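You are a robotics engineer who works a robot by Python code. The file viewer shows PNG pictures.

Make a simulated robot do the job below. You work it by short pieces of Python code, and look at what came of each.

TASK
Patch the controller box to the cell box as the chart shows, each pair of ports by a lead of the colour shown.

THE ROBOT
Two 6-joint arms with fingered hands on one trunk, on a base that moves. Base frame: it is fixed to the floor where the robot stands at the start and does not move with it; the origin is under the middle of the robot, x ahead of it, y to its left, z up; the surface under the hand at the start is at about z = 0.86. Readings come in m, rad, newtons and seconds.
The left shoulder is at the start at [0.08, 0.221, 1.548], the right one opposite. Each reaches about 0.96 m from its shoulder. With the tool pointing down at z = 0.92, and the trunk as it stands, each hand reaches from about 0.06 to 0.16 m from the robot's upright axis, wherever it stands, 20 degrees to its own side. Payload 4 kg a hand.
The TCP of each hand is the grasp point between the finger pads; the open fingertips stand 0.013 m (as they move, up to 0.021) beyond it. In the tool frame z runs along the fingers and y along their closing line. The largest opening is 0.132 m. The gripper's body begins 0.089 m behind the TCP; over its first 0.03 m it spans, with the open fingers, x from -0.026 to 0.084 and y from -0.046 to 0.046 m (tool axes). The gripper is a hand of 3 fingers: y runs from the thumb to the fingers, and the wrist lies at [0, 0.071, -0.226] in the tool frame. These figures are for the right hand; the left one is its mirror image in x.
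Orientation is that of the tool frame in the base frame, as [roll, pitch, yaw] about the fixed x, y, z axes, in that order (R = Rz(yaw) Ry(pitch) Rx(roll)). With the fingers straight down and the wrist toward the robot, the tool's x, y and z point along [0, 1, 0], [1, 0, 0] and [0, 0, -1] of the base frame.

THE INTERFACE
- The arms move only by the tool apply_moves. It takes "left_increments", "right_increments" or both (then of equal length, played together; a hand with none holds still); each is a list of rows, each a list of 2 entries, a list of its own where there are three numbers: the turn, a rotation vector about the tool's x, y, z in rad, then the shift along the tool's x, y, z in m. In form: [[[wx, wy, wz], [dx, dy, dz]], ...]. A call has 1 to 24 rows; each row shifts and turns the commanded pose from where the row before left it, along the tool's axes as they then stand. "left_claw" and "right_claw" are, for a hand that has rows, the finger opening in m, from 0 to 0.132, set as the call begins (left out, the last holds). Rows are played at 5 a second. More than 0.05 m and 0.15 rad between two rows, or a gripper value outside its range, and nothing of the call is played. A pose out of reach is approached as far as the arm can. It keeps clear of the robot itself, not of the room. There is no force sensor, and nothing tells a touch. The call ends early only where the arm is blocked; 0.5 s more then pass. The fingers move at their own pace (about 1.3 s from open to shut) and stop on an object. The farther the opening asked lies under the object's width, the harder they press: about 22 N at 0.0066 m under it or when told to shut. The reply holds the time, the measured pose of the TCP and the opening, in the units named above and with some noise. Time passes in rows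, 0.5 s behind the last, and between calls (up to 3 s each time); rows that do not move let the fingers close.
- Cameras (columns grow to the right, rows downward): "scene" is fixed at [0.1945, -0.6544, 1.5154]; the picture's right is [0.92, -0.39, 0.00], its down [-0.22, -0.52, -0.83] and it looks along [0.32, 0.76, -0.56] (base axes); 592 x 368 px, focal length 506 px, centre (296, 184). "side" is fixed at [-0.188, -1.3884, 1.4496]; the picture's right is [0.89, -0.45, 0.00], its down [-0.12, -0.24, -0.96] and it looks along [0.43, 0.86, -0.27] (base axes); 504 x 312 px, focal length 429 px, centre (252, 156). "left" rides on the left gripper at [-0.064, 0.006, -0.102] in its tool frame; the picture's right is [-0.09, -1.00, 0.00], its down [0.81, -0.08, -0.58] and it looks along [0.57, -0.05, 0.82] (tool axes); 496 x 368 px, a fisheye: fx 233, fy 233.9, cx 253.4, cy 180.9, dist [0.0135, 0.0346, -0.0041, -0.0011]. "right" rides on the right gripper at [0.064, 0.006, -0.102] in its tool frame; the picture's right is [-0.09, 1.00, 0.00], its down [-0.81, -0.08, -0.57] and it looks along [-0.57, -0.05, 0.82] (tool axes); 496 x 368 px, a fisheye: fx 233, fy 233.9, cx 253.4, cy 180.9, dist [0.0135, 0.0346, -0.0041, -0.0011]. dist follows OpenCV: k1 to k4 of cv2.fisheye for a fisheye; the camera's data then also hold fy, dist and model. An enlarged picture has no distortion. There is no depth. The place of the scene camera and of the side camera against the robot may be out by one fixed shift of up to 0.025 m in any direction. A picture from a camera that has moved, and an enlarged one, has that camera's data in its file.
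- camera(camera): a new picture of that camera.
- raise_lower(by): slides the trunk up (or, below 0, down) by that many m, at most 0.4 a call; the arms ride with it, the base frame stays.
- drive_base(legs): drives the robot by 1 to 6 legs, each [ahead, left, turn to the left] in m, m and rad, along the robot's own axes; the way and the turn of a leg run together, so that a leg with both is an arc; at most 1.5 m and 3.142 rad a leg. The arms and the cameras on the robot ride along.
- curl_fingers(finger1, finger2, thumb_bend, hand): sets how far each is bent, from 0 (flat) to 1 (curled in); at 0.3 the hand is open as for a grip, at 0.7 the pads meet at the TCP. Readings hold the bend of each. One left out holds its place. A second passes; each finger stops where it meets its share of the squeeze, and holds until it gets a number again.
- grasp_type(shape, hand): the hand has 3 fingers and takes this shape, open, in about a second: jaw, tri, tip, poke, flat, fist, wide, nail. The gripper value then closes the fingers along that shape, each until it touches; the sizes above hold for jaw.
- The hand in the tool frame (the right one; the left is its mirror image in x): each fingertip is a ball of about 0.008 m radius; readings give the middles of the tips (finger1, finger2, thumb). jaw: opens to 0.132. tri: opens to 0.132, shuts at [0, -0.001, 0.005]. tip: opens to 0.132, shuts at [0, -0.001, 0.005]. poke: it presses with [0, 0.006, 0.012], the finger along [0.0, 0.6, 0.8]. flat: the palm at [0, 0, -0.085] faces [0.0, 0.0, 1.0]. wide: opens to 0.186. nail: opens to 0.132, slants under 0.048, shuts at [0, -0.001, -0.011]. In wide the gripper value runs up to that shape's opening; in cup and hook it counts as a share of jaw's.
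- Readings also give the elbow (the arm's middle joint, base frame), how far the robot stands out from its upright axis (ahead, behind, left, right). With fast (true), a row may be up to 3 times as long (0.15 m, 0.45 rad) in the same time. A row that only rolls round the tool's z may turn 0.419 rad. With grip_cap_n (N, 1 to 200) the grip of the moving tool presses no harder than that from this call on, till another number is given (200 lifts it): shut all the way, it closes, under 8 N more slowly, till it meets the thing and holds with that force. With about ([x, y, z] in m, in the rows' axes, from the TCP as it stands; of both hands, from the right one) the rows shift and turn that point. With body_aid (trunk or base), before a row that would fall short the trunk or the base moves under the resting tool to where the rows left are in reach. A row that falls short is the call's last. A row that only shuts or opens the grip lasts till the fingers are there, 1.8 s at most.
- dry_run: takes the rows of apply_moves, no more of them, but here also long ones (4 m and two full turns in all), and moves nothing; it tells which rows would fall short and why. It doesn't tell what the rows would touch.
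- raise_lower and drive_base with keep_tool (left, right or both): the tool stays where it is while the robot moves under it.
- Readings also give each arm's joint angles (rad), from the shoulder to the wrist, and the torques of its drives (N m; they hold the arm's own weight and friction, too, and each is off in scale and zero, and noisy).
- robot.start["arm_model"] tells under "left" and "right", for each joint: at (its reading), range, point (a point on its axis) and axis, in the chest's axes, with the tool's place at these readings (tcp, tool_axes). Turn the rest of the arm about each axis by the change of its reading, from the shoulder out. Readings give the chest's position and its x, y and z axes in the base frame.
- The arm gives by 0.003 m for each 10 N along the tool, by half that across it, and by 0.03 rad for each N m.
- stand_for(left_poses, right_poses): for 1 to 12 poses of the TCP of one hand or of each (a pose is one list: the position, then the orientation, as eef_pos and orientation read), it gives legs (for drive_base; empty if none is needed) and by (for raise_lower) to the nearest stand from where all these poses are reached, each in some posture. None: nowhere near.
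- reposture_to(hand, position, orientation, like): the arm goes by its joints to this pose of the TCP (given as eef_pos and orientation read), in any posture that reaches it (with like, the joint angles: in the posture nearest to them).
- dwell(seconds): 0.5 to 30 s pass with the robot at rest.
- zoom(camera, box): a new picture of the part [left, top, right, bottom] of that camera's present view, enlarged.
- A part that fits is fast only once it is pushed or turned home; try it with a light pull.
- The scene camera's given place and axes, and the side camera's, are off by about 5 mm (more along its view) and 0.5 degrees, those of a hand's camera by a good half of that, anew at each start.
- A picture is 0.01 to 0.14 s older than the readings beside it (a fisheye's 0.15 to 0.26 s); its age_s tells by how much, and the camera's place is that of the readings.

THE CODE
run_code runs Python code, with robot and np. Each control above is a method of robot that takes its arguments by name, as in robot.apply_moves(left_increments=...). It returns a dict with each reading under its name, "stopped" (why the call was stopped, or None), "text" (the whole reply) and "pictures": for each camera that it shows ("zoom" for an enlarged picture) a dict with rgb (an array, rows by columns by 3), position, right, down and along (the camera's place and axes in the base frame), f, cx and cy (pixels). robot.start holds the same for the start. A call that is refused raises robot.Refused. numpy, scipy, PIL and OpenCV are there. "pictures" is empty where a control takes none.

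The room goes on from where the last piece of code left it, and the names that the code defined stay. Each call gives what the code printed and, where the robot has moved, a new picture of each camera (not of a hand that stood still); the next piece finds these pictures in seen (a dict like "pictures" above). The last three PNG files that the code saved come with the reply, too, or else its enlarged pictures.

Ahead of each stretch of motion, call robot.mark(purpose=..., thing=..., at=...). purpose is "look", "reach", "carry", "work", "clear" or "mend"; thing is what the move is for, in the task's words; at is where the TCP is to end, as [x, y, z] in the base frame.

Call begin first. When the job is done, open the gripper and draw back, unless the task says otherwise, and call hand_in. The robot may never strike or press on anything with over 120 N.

Request:
begin()

```text
The code runs in /workdir/runs/start0.
time: 0.0
left_eef_pos: [0.7087, 0.0605, 1.0181]
left_orientation: [2.654, 0.118, 1.542]
left_gripper_width: 0.1318
left_shape: jaw
left_bend: [0.3, 0.3, 0.3]
left_fingertips: [[-0.0117, 0.0736, 0.0055], [0.0117, 0.0742, 0.0055], [-0.0005, -0.0754, 0.0039]]
left_joint angles: [-0.222, 0.634, 0.0, 0.997, 0.159, -1.812, 0.204]
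left_joint torques: [-0.3, 20.48, -1.57, 8.33, 0.4, 0.08, -0.26]
left_elbow: [0.3234, 0.1665, 1.2667]
right_eef_pos: [0.6462, -0.2191, 0.9854]
right_orientation: [-3.141, -0.001, 1.571]
right_gripper_width: 0.1315
right_shape: jaw
right_bend: [0.3, 0.3, 0.3]
right_fingertips: [[0.0128, 0.0742, 0.0047], [-0.0116, 0.0735, 0.0046], [-0.0004, -0.0745, 0.0037]]
right_joint angles: [-0.003, 0.862, 0.0, 0.468, 0.002, -2.025, 0.003]
right_joint torques: [1.34, 20.93, -1.25, 6.57, -0.01, -0.35, 0.06]
right_elbow: [0.3875, -0.2222, 1.3307]
trunk travel left (down, up): [-0.8, 0.04]
robot x, y, heading: [0.0015, -0.0043, 0.002]
stands out: [0.788, 0.29, 0.306, 0.293]
chest position: [0.0052, -0.0007, 1.548]
chest axes: [[1.0, 0.0, -0.0038], [0.0, 1.0, 0.0004], [0.0038, -0.0004, 1.0]]
at 0 s; pictures: scene, right, left, side
```

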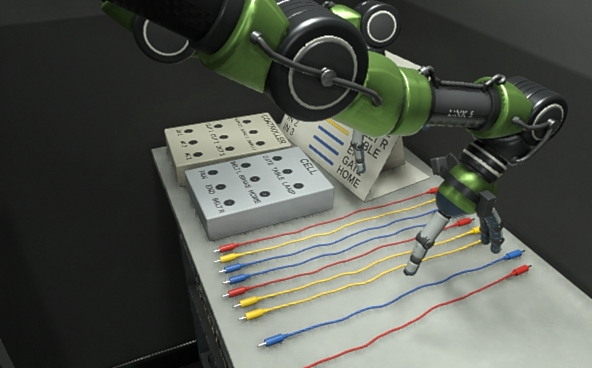

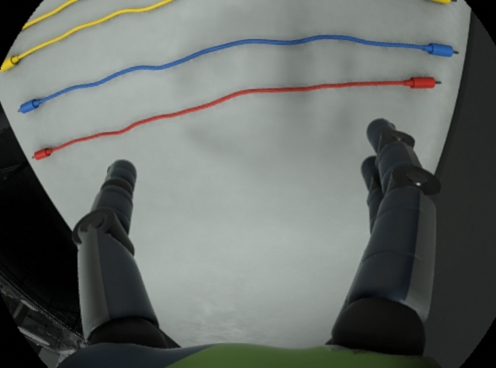

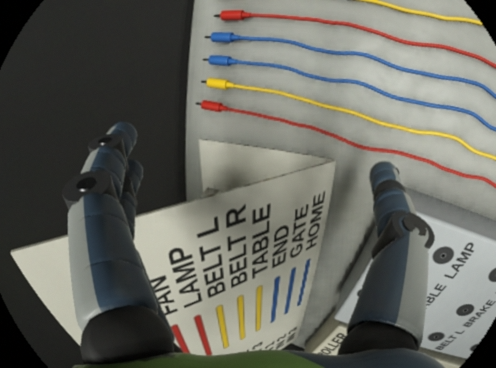

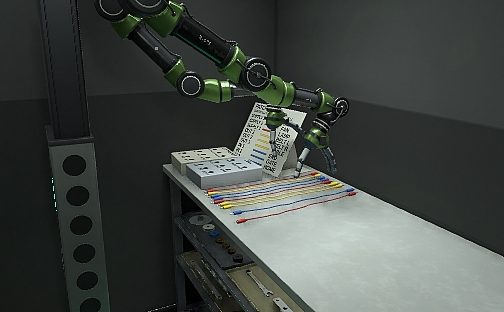

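```python
import numpy as np
from PIL import Image
print(robot.start.keys())
print(robot.start['arm_model'])
for k,v in robot.start['pictures'].items():
    print(k,{a:b for a,b in v.items() if a!='rgb'})
def save(p,name,s=1):
    im=Image.fromarray(p['rgb'] if isinstance(p,dict) else p)
    if s!=1: im=im.resize((int(im.width*s),int(im.height*s)),Image.LANCZOS)
    im.save(name)
z=robot.zoom(camera='side',box=[228,96,312,186]); z1=z['pictures']['zoom']; print(z['text']); print(z1['rgb'].shape)
z=robot.zoom(camera='scene',box=[155,105,345,245]); z2=z['pictures']['zoom'];print(z2['rgb'].shape)
save(z1,'a.png',2);save(z2,'b.png',2)
```

```text
dict_keys(['stopped', 'text', 'time', 'left_eef_pos', 'left_orientation', 'left_gripper_width', 'left_shape', 'left_bend', 'left_fingertips', 'left_joint angles', 'left_joint torques', 'left_elbow', 'right_eef_pos', 'right_orientation', 'right_gripper_width', 'right_shape', 'right_bend', 'right_fingertips', 'right_joint angles', 'right_joint torques', 'right_elbow', 'trunk travel left (down, up)', 'robot x, y, heading', 'stands out', 'chest position', 'chest axes', 'pictures', 'arm_model'])
{'left': {'at': [-0.22201, 0.63338, 0.0, 0.99728, 0.15848, -1.81183, 0.20403], 'range': [[-1.8675, 1.8675], [-1.15192, 2.16421], [0.0, 0.0], [0.03491, 2.56563], [-2.86234, 2.86234], [-2.00713, 2.00713], [-3.00197, 3.00197]], 'point': [[0.0738, 0.2214, 0.104], [0.0742, 0.2214, 0.0003], [0.1395, 0.2067, -0.0901], [0.3216, 0.1657, -0.2785], [0.4304, 0.1411, -0.3094], [0.6569, 0.09, -0.2946], [0.6424, 0.0823, -0.3627]], 'axis': [[-0.0038, 0.0004, 1.0], [-0.2202, -0.9755, -0.0005], [0.0, 0.0, 0.0], [-0.2202, -0.9755, -0.0005], [-0.9735, 0.2198, -0.0636], [-0.2272, -0.9611, 0.157], [0.2066, 0.1099, 0.9722]], 'slides': [False, False, False, False, False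, False, False], 'tcp': [0.7006, 0.0612, -0.5252], 'tool_axes': [[0.0297, 0.9925, -0.1185], [0.882, 0.0298, 0.4704], [0.4704, -0.1185, -0.8745]]}, 'right': {'at': [-0.00279, 0.86149, 0.0, 0.4674, 0.00192, -2.02493, 0.00314], 'range': [[-1.8675, 1.8675], [-1.15192, 2.16421], [0.0, 0.0], [0.03491, 2.56563], [-2.86234, 2.86234], [-2.00713, 2.00713], [-3.00197, 3.00197]], 'point': [[0.0738, -0.2202, 0.1041], [0.0742, -0.2203, 0.0005], [0.1598, -0.2201, -0.0725], [0.3842, -0.2195, -0.2138], [0.4816, -0.2192, -0.2765], [0.7076, -0.2186, -0.3313], [0.663, -0.2186, -0.3852]], 'axis': [[0.0038, -0.0004, -1.0], [0.0028, -1.0, 0.0004], [0.0, 0.0, 0.0], [0.0028, -1.0, 0.0004], [0.9718, 0.0027, -0.2359], [0.0024, -1.0, -0.0016], [-0.6382, -0.0003, -0.7699]], 'slides': [False, False, False, False, False, False, False], 'tcp': [0.6383, -0.2187, -0.5574], 'tool_axes': [[0.0, 1.0, -0.0004], [1.0, 0.0, 0.006], [0.006, -0.0004, -1.0]]}}
scene {'position': array([ 0.1945, -0.6544,  1.5154]), 'right': array([ 0.9199, -0.3922,  0.    ]), 'down': array([-0.221 , -0.5184, -0.8261]), 'along': array([ 0.324 ,  0.7599, -0.5636]), 'f': 505.5, 'cx': 296.0, 'cy': 184.0, 'age_s': 0.035}
right {'position': array([ 0.6527, -0.1556,  1.0862]), 'right': array([ 0.9957, -0.0922, -0.0018]), 'down': array([-0.0746, -0.8157,  0.5736]), 'along': array([-0.0544, -0.571 , -0.8191]), 'f': 233.0, 'cx': 253.4, 'cy': 180.9, 'fy': 233.9, 'dist': array([ 0.0135,  0.0346, -0.0041, -0.0011]), 'model': 'fisheye', 'age_s': 0.186}
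left {'position': array([0.6642, 0.0092, 1.1157]), 'right': array([-0.8844, -0.1218, -0.4504]), 'down': array([-0.3104,  0.8742,  0.3734]), 'along': array([ 0.3483,  0.47  , -0.811 ]), 'f': 233.0, 'cx': 253.4, 'cy': 180.9, 'fy': 233.9, 'dist': array([ 0.0135,  0.0346, -0.0041, -0.0011]), 'model': 'fisheye', 'age_s': 0.237}
side {'position': array([-0.188 , -1.3884,  1.4496]), 'right': array([ 0.8941, -0.4479,  0.    ]), 'down': array([-0.1214, -0.2424, -0.9626]), 'along': array([ 0.4312,  0.8606, -0.2711]), 'f': 428.6, 'cx': 252.0, 'cy': 156.0, 'age_s': 0.015}
3.47 times; it has an f, cx and cy of its own
(312, 504, 3)
(368, 592, 3)
at 0 s; pictures: a.png, b.png
```

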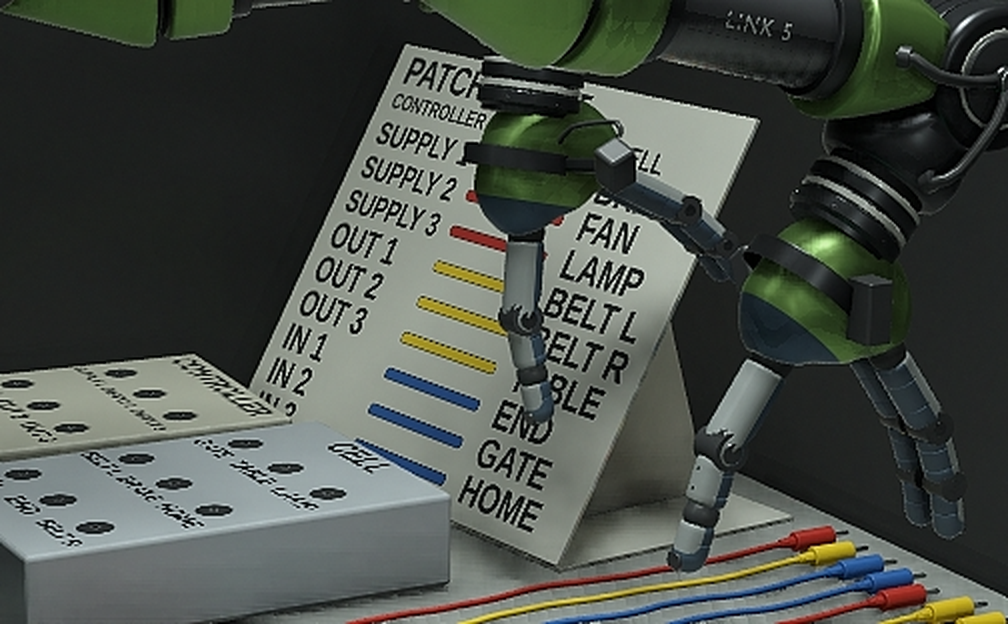

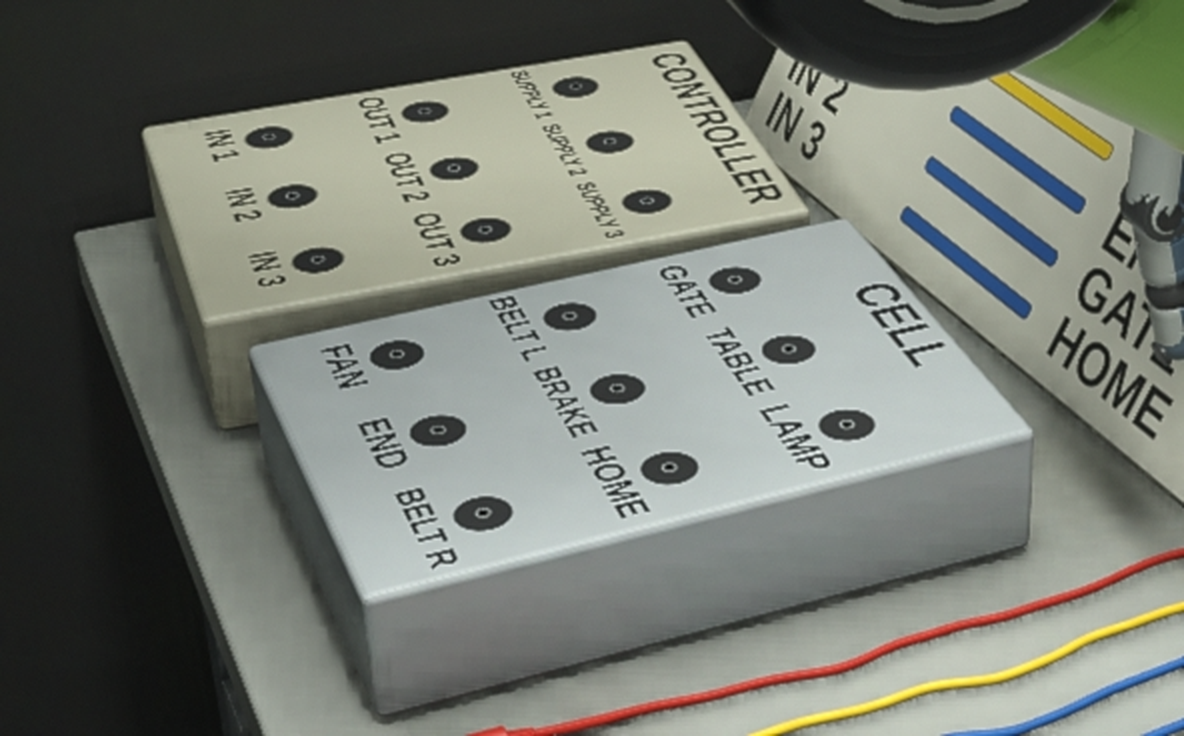

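```python
z=robot.zoom(camera='scene',box=[200,235,320,368]); z3=z['pictures']['zoom']; print(z['text'])
z=robot.zoom(camera='scene',box=[410,175,550,290]); z4=z['pictures']['zoom']
z=robot.zoom(camera='right',box=[380,20,480,110]); z5=z['pictures']['zoom']
save(z3,'a.png',2);save(z4,'b.png',2);save(z5,'c.png',2)
print({a:b for a,b in z5.items() if a!='rgb'})
```

```text
2.77 times; it has an f, cx and cy of its own
{'position': array([ 0.6527, -0.1556,  1.0862]), 'right': array([ 0.9957, -0.0922, -0.0018]), 'down': array([-0.0746, -0.8157,  0.5736]), 'along': array([-0.0544, -0.571 , -0.8191]), 'f': 275.6, 'cx': -95.2, 'cy': 590.8, 'age_s': 0.186}
at 0 s; pictures: a.png, b.png, c.png
```

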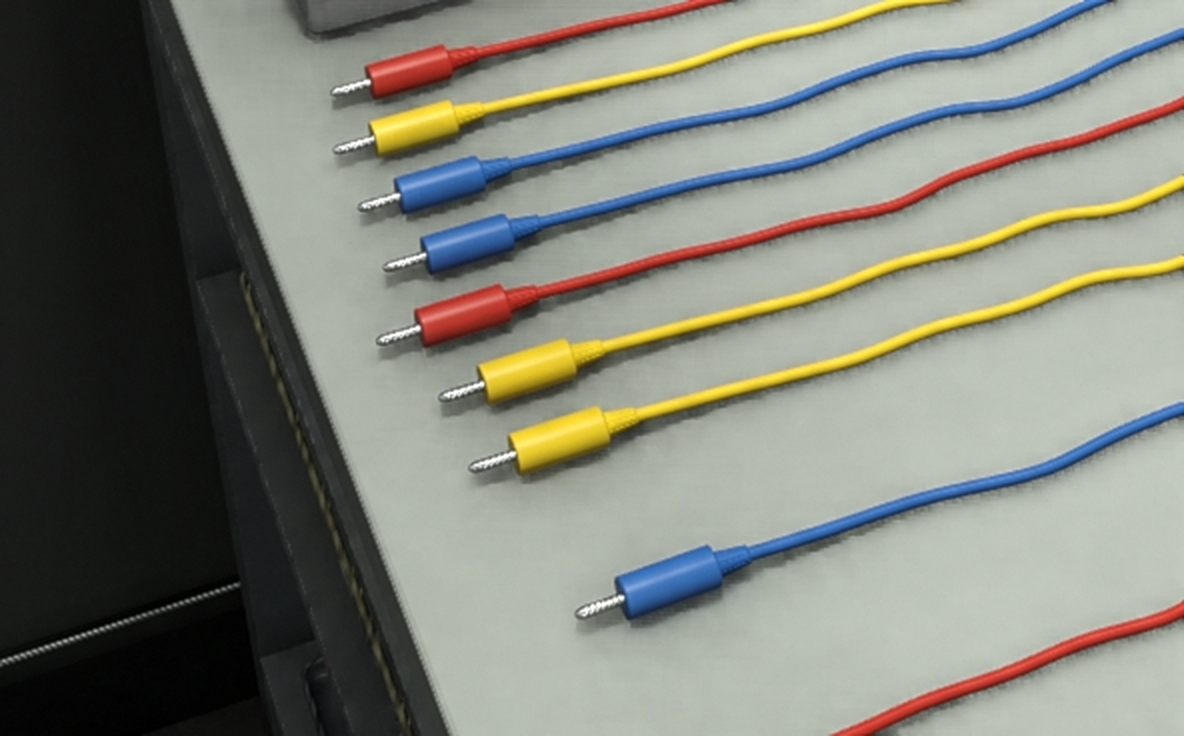

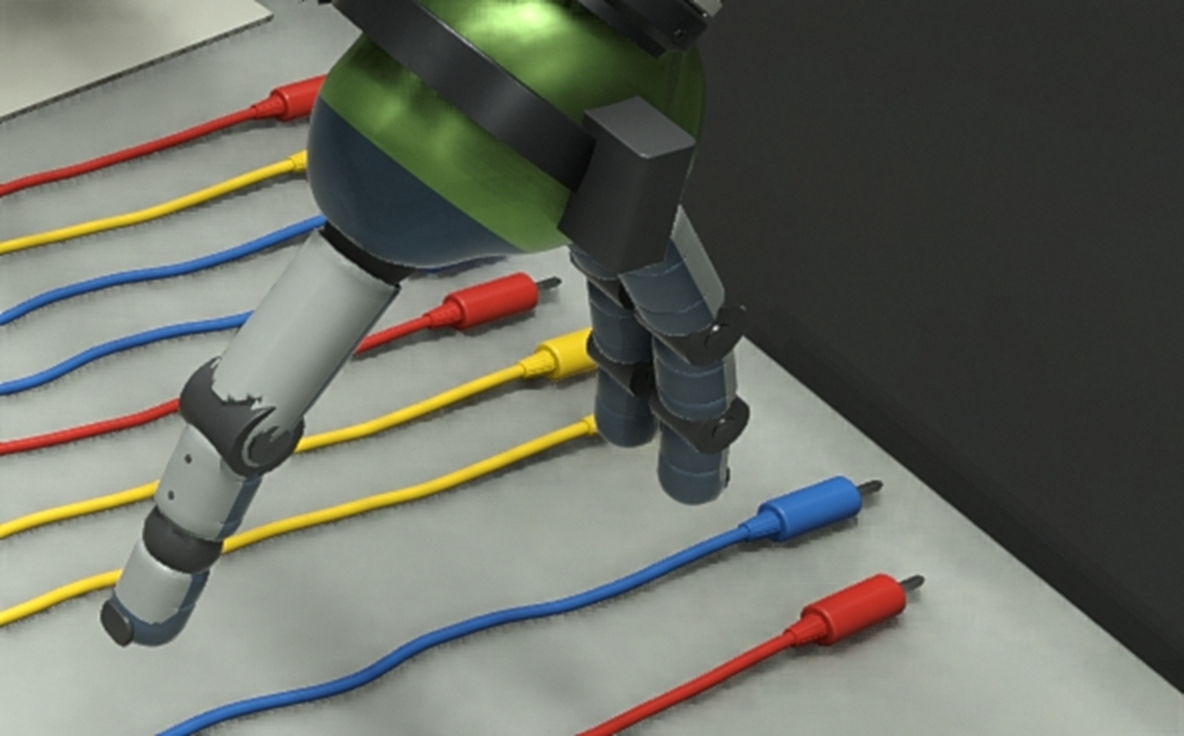

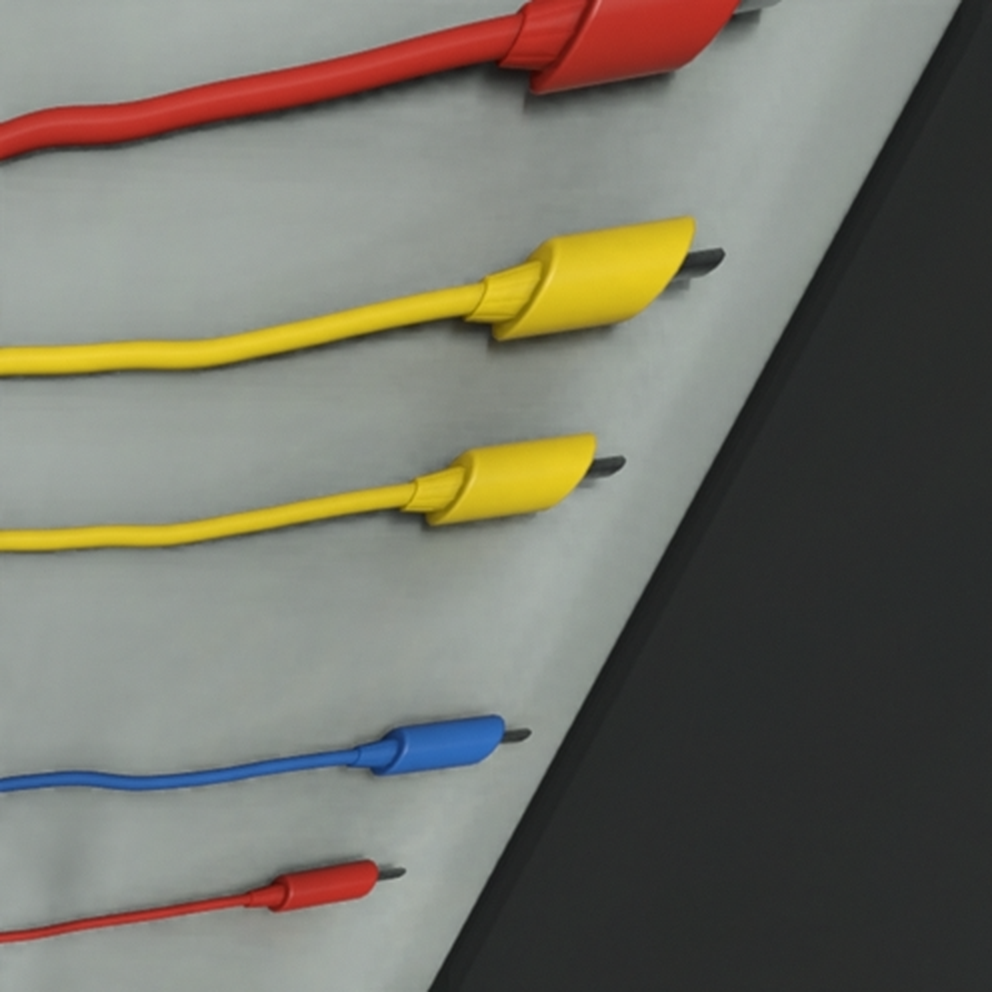

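```python
import cv2, pickle
from scipy.spatial.transform import Rotation as Rot
from scipy.optimize import least_squares
def Z(cam,box):
    return robot.zoom(camera=cam,box=[int(round(b)) for b in box])['pictures']['zoom']
def camR(p): return np.array([p['right'],p['down'],p['along']],float)
def proj(p,X):
    X=np.atleast_2d(np.array(X,float)); c=(X-p['position'])@camR(p).T
    if p.get('model')=='fisheye':
        r=np.hypot(c[:,0],c[:,1]); th=np.arctan2(r,c[:,2]); k=p['dist']
        td=th*(1+k[0]*th**2+k[1]*th**4+k[2]*th**6+k[3]*th**8); s=td/np.maximum(r,1e-9)
        return np.c_[p['f']*c[:,0]*s+p['cx'],p['fy']*c[:,1]*s+p['cy']]
    return np.c_[p['f']*c[:,0]/c[:,2]+p['cx'],p.get('fy',p['f'])*c[:,1]/c[:,2]+p['cy']]
def ray(p,u,v):
    if p.get('model')=='fisheye':
        a=(u-p['cx'])/p['f']; b=(v-p['cy'])/p['fy']; td=np.hypot(a,b); k=p['dist']; th=td
        for _ in range(30): th=td/(1+k[0]*th**2+k[1]*th**4+k[2]*th**6+k[3]*th**8)*0.5+0.5*th
        d=np.array([a/td*np.sin(th),b/td*np.sin(th),np.cos(th)])
    else:
        d=np.array([(u-p['cx'])/p['f'],(v-p['cy'])/p.get('fy',p['f']),1.])
    d=camR(p).T@d; return d/np.linalg.norm(d)
def onz(p,u,v,z):
    d=ray(p,u,v); return p['position']+d*(z-p['position'][2])/d[2]
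def tri(obs):
    A=np.zeros((3,3));b=np.zeros(3)
    for p,u,v in obs:
        d=ray(p,u,v);M=np.eye(3)-np.outer(d,d);A+=M;b+=M@p['position']
    X=np.linalg.solve(A,b)
    return X,[np.linalg.norm(np.cross(X-p['position'],ray(p,u,v))) for p,u,v in obs]
np.set_printoptions(precision=4,suppress=True,linewidth=160)
for n,(u,v) in dict(gate=(735,280),lamp=(847,424),fan=(397,355),beltr=(483,513),sup1=(575,87),sup3=(646,201),in1=(268,137),in3=(318,260)).items():
    print(n,onz(z2,u/2,v/2,0.91))
for u,v in [(333,93),(370,82),(447,62),(478,53),(578,614),(620,598),(714,566),(750,554),(470,468),(512,454),(604,427)]:
    print(u,v,onz(z3,u/2,v/2,0.867))
for u,v in [(922,580),(898,591),(815,624),(785,636),(882,485),(560,283)]:
    print(u,v,onz(z4,u/2,v/2,0.867))
for u,v in [(405,872),(530,735),(625,463),(724,257)]:
    print(u,v,onz(z5,u/2,v/2,0.867))
print(tri([(z4,461,290),(z5,405/2,872/2)]),tri([(z4,441,242.5),(z5,530/2,735/2)]))
z6=Z('side',[165,140,265,200]); z7=Z('side',[200,180,284,232]); z8=Z('side',[290,160,374,212])
save(z6,'a.png',2);save(z7,'b.png',2);save(z8,'c.png',2)
```

```text
gate [0.544  0.2753 0.91  ]
lamp [0.545  0.1541 0.91  ]
fan [0.3921 0.2747 0.91  ]
beltr [0.3927 0.1535 0.91  ]
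sup1 [0.5378 0.4765 0.91  ]
sup3 [0.5317 0.356  0.91  ]
in1 [0.3865 0.4848 0.91  ]
in3 [0.3806 0.3634 0.91  ]
333 93 [0.3327 0.0711 0.867 ]
370 82 [0.3459 0.0716 0.867 ]
447 62 [0.3735 0.0711 0.867 ]
478 53 [0.3849 0.0714 0.867 ]
578 614 [ 0.3378 -0.1661  0.867 ]
620 598 [ 0.3505 -0.1656  0.867 ]
714 566 [ 0.379  -0.1657  0.867 ]
750 554 [ 0.39   -0.1658  0.867 ]
470 468 [ 0.3259 -0.1044  0.867 ]
512 454 [ 0.339  -0.1043  0.867 ]
604 427 [ 0.3676 -0.1052  0.867 ]
922 580 [ 0.8615 -0.1954  0.867 ]
898 591 [ 0.8518 -0.1961  0.867 ]
815 624 [ 0.8203 -0.1972  0.867 ]
785 636 [ 0.8091 -0.1976  0.867 ]
882 485 [ 0.8808 -0.1595  0.867 ]
560 283 [ 0.8567 -0.0438  0.867 ]
405 872 [ 0.8565 -0.1963  0.867 ]
530 735 [ 0.8755 -0.1608  0.867 ]
625 463 [ 0.8644 -0.1059  0.867 ]
724 257 [ 0.8643 -0.0764  0.867 ]
(array([ 0.8583, -0.1966,  0.8677]), [np.float64(0.0017522644711703646), np.float64(0.0017522644711703951)]) (array([ 0.8774, -0.1609,  0.8677]), [np.float64(0.0018361764517596786), np.float64(0.0018361764517597426)])
at 0 s; pictures: a.png, b.png, c.png
```

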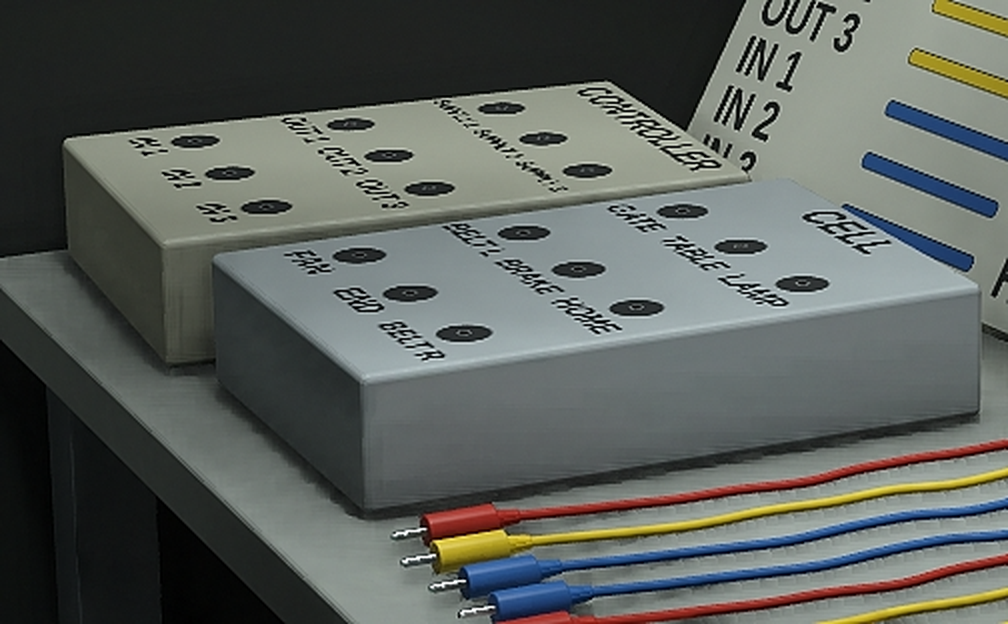

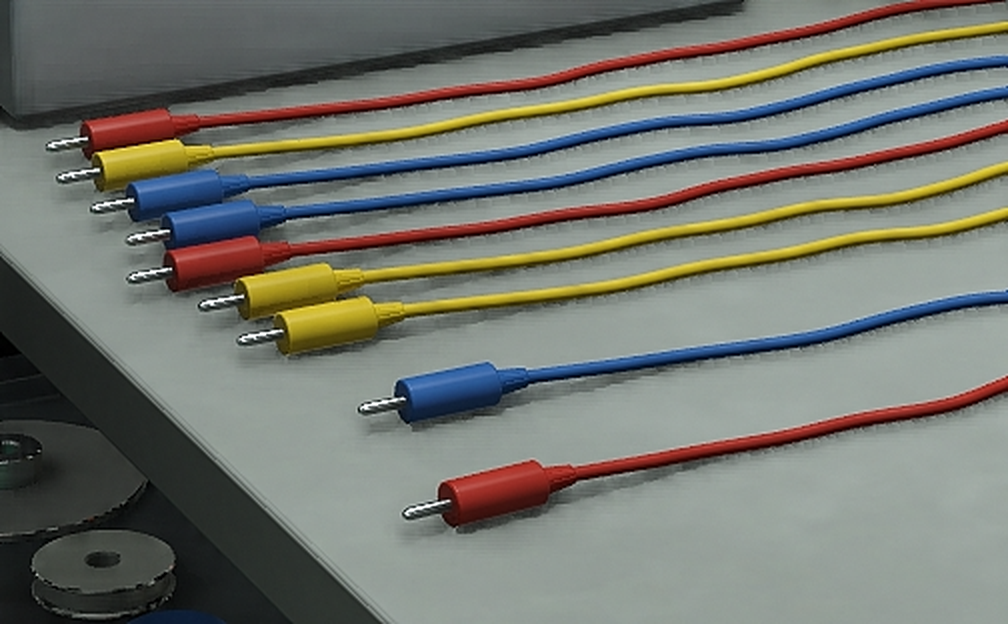

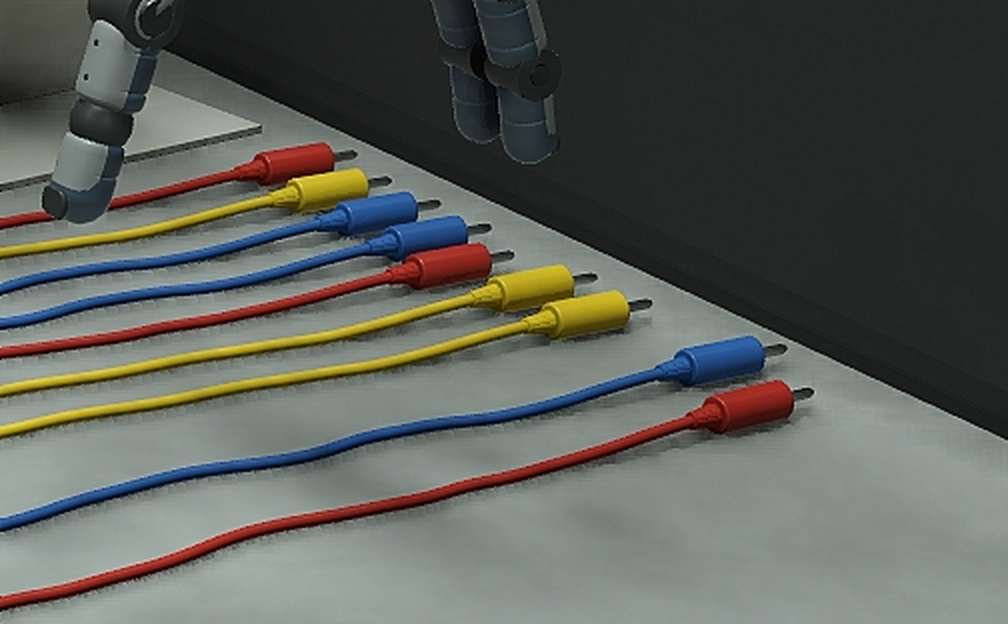

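```python
S0=robot.start
AM=S0['arm_model']
def fk(h,q,full=False):
    m=AM[h]; R=np.eye(3); t=np.zeros(3); pts=[];axs=[]
    for i in range(7):
        p=np.array(m['point'][i]); a=np.array(m['axis'][i])
        pts.append(R@p+t); axs.append(R@a)
        if i==2: continue
        a=a/np.linalg.norm(a); th=q[i]-m['at'][i]
        K=np.array([[0,-a[2],a[1]],[a[2],0,-a[0]],[-a[1],a[0],0]])
        Ri=np.eye(3)+np.sin(th)*K+(1-np.cos(th))*K@K
        t=t+R@(p-Ri@p); R=R@Ri
    T=R@np.array(m['tcp'])+t; A=R@np.array(m['tool_axes']).T
    if full: return T,A,np.array(pts),np.array(axs)
    return T,A
for h in ('left','right'):
    T,A,P,X=fk(h,S0[h+'_joint angles'],True)
    print(h,T+S0['chest position'],S0[h+'_eef_pos']); print(A); print(Rot.from_euler('xyz',S0[h+'_orientation']).as_matrix())
    print((P-T)@A)
# chart corners, from side picture z1 and scene
sc=S0['pictures']['scene']; sd=S0['pictures']['side']; lf=S0['pictures']['left']; rt=S0['pictures']['right']
print('chart front right bottom',onz(z1,556/2,566/2,0.862),'base back right',onz(z1,792/2,520/2,0.862),onz(lf,334,160,0.862),onz(lf,199,140,0.862))
print('top right',tri([(z1,758/2,121/2),(lf,11,254)]))
print('front left bottom approx',onz(z2,735/2,130/2,0.862))
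for zz in (1.05,1.08,1.1): print(zz,onz(z1,406/2,45/2,zz),onz(z1,758/2,121/2,zz))
print('cell corner',tri([(z2,367/2,604/2),(z6,362/2,381/2)]),tri([(z2,1031/2,433/2),(z6,979/2,286/2)]),tri([(z2,250/2,349/2),(z6,213/2,258/2)]))
print('ports',tri([(z2,483/2,513/2),(z6,464/2,333/2)]),tri([(z2,575/2,87/2),(z6,501/2,108/2)]))
print('table', onz(z2,75/2,235/2,0.86), onz(z3,450/2,730/2,0.86), onz(z4,745/2,338/2,0.86))
zl=Z('left',[300,200,496,368]); save(zl,'a.png',2)
zs=Z('scene',[390,110,570,290]); save(zs,'b.png',2)
zd=Z('side',[0,0,400,312]); save(zd,'c.png',2)
```

```text
left [0.706  0.0603 1.0231] [0.7087, 0.0605, 1.0181]
[[ 0.0298  0.882   0.4704]
 [ 0.9924  0.03   -0.119 ]
 [-0.119   0.4704 -0.8744]]
[[ 0.0286  0.8847  0.4653]
 [ 0.9926  0.0297 -0.1175]
 [-0.1177  0.4652 -0.8773]]
[[ 0.0656 -0.2523 -0.864 ]
 [ 0.078  -0.3007 -0.7731]
 [ 0.0761 -0.2861 -0.6616]
 [ 0.0632 -0.2152 -0.4064]
 [ 0.0457 -0.1344 -0.3253]
 [-0.      0.0708 -0.2256]
 [-0.      0.0257 -0.172 ]]
right [ 0.644  -0.2192  0.991 ] [0.6462, -0.2191, 0.9854]
[[-0.0003  1.      0.007 ]
 [ 1.      0.0003 -0.0002]
 [-0.0002  0.007  -1.    ]]
[[-0.0002  1.     -0.0006]
 [ 1.      0.0002  0.001 ]
 [ 0.001  -0.0006 -1.    ]]
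[[-0.0016 -0.5603 -0.665 ]
 [-0.0017 -0.5606 -0.5614]
 [-0.0015 -0.4755 -0.4879]
 [-0.0009 -0.252  -0.3451]
 [-0.0006 -0.155  -0.2818]
 [ 0.      0.0707 -0.2257]
 [ 0.      0.0257 -0.1721]]
chart front right bottom [0.6911 0.1219 0.862 ] base back right [0.8746 0.1344 0.862 ] [0.6789 0.0959 0.862 ] [0.8673 0.1219 0.862 ]
top right (array([0.8297, 0.1213, 1.1275]), [np.float64(0.0019315690207677854), np.float64(0.0019315690207674693)])
front left bottom approx [0.6259 0.4878 0.862 ]
1.05 [1.0152 0.9597 1.05  ] [1.0805 0.4955 1.05  ]
1.08 [0.9249 0.7834 1.08  ] [0.9852 0.3541 1.08  ]
1.1 [0.8646 0.6659 1.1   ] [0.9218 0.2598 1.1   ]
cell corner (array([0.3337, 0.0916, 0.9286]), [np.float64(0.0011056013949884882), np.float64(0.0011056013949883965)]) (array([0.5998, 0.0958, 0.9278]), [np.float64(0.0020073757733637555), np.float64(0.0020073757733636405)]) (array([0.3334, 0.2715, 0.929 ]), [np.float64(0.001760948057879518), np.float64(0.001760948057879637)])
ports (array([0.3873, 0.1246, 0.9306]), [np.float64(0.0018034484562941989), np.float64(0.0018034484562940362)]) (array([0.527 , 0.4347, 0.9314]), [np.float64(0.0019088850006937462), np.float64(0.001908885000693742)])
table [0.2931 0.517  0.86  ] [ 0.2947 -0.1831  0.86  ] [ 0.8994 -0.0831  0.86  ]
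at 0 s; pictures: a.png, b.png, c.png
```

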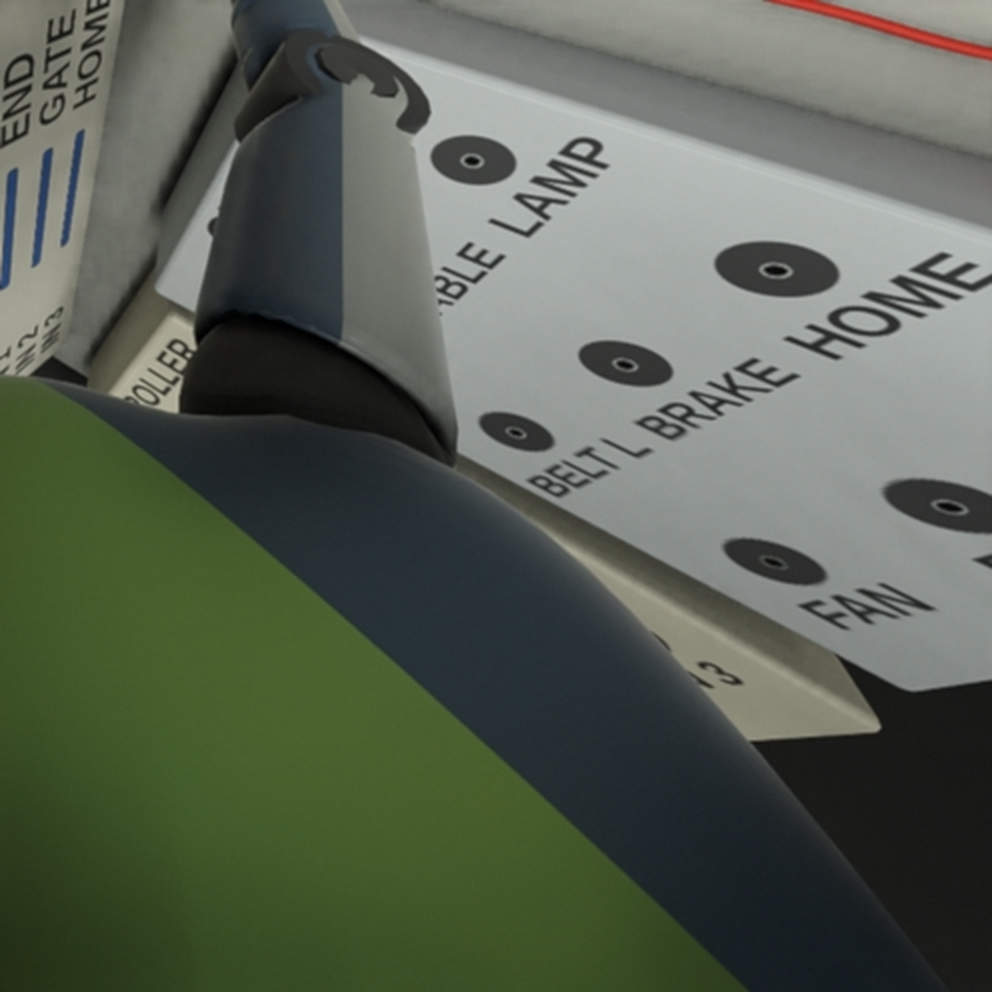

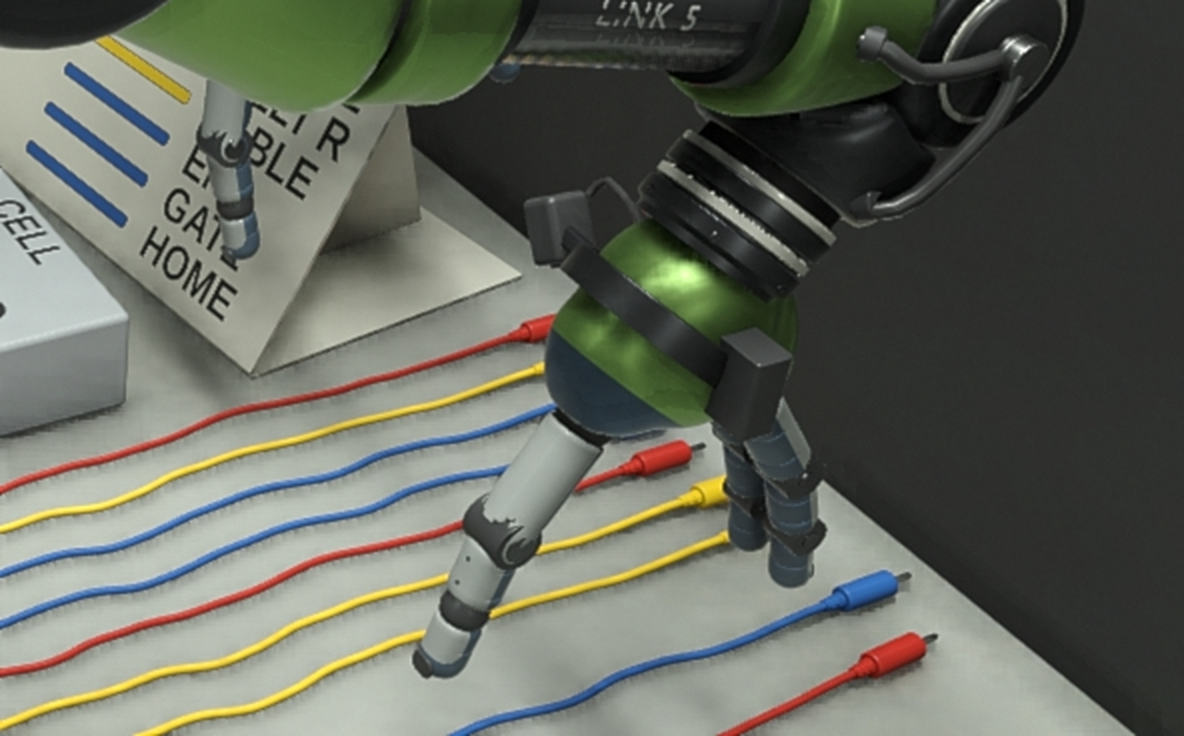

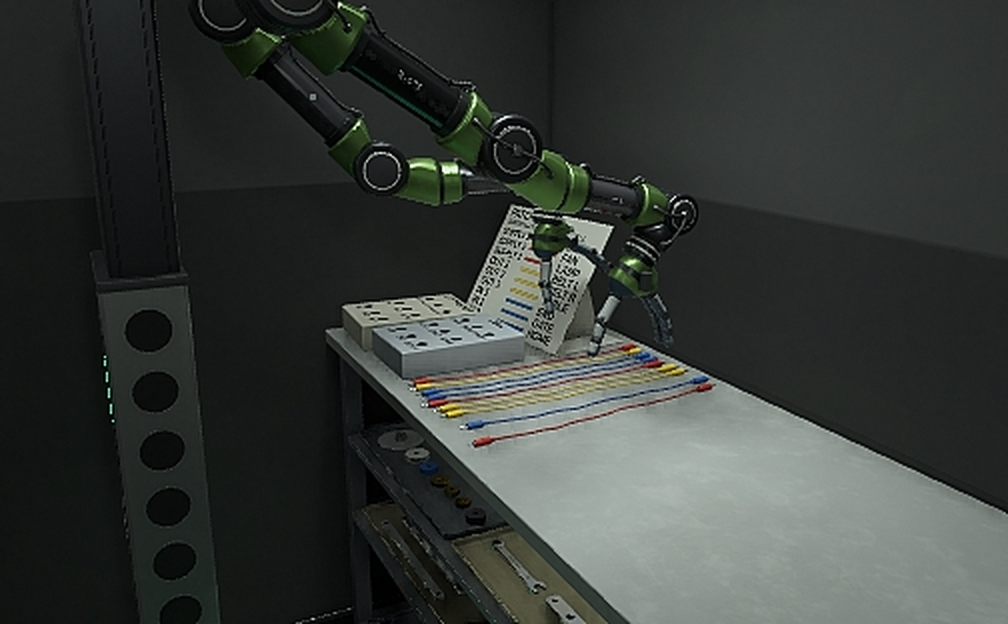

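```python
JI=[0,1,3,4,5,6]
RNG=np.array(AM['right']['range'])
def ik1(h,T,A,q0,it=60):
    q=np.array(q0,float)
    for _ in range(it):
        t,a,P,X=fk(h,q,True)
        e=np.r_[T-t,0.25*Rot.from_matrix(A@a.T).as_rotvec()]
        if np.linalg.norm(e)<2e-5: return q,True
        J=np.array([np.r_[np.cross(X[i],t-P[i]),0.25*X[i]] for i in JI]).T
        dq=J.T@np.linalg.solve(J@J.T+1e-5*np.eye(6),e)
        dq*=min(1,0.5/np.abs(dq).max()); q[JI]+=dq
    return q,False
# analytic IK through the wrist centre
def wrist_tool(h): return np.array([0,0.0707,-0.2257])
GEO={}
for h in ('left','right'):
    T,A,P,X=fk(h,np.zeros(7),True); GEO[h]=(T,A,P,X); print(h);print(P);print(X);print(T);print(A)
```

```text
left
[[ 0.0738  0.2214  0.104 ]
 [ 0.0742  0.2214  0.0003]
 [ 0.0746  0.2214 -0.1122]
 [ 0.1136  0.2213 -0.3745]
 [ 0.0761  0.2212 -0.484 ]
 [ 0.077   0.2211 -0.7167]
 [ 0.0772  0.2211 -0.7867]]
[[-0.0038  0.0004  1.    ]
 [-0.     -1.      0.0003]
 [ 0.      0.      0.    ]
 [-0.     -1.      0.0003]
 [-0.0038  0.0004  1.    ]
 [-0.     -1.      0.0003]
 [-0.0037  0.0002  1.    ]]
[ 0.1686  0.2211 -0.9347]
[[ 0.      0.7637  0.6456]
 [ 1.      0.0002 -0.0002]
 [-0.0002  0.6457 -0.7637]]
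right
[[ 0.0738 -0.2202  0.1041]
 [ 0.0742 -0.2203  0.0005]
 [ 0.0746 -0.2204 -0.112 ]
 [ 0.1135 -0.2204 -0.3743]
 [ 0.076  -0.2204 -0.4839]
 [ 0.0769 -0.2205 -0.7164]
 [ 0.0772 -0.2205 -0.7864]]
[[ 0.0038 -0.0004 -1.    ]
 [ 0.     -1.      0.0004]
 [ 0.      0.      0.    ]
 [ 0.     -1.      0.0004]
 [ 0.0038 -0.0003 -1.    ]
 [-0.0001 -1.      0.0003]
 [ 0.0039 -0.0003 -1.    ]]
[ 0.1687 -0.2206 -0.9344]
[[ 0.0001  0.7635  0.6458]
 [ 1.      0.0001 -0.0003]
 [-0.0003  0.6458 -0.7635]]
at 0 s; pictures: none, as the robot has not moved
```

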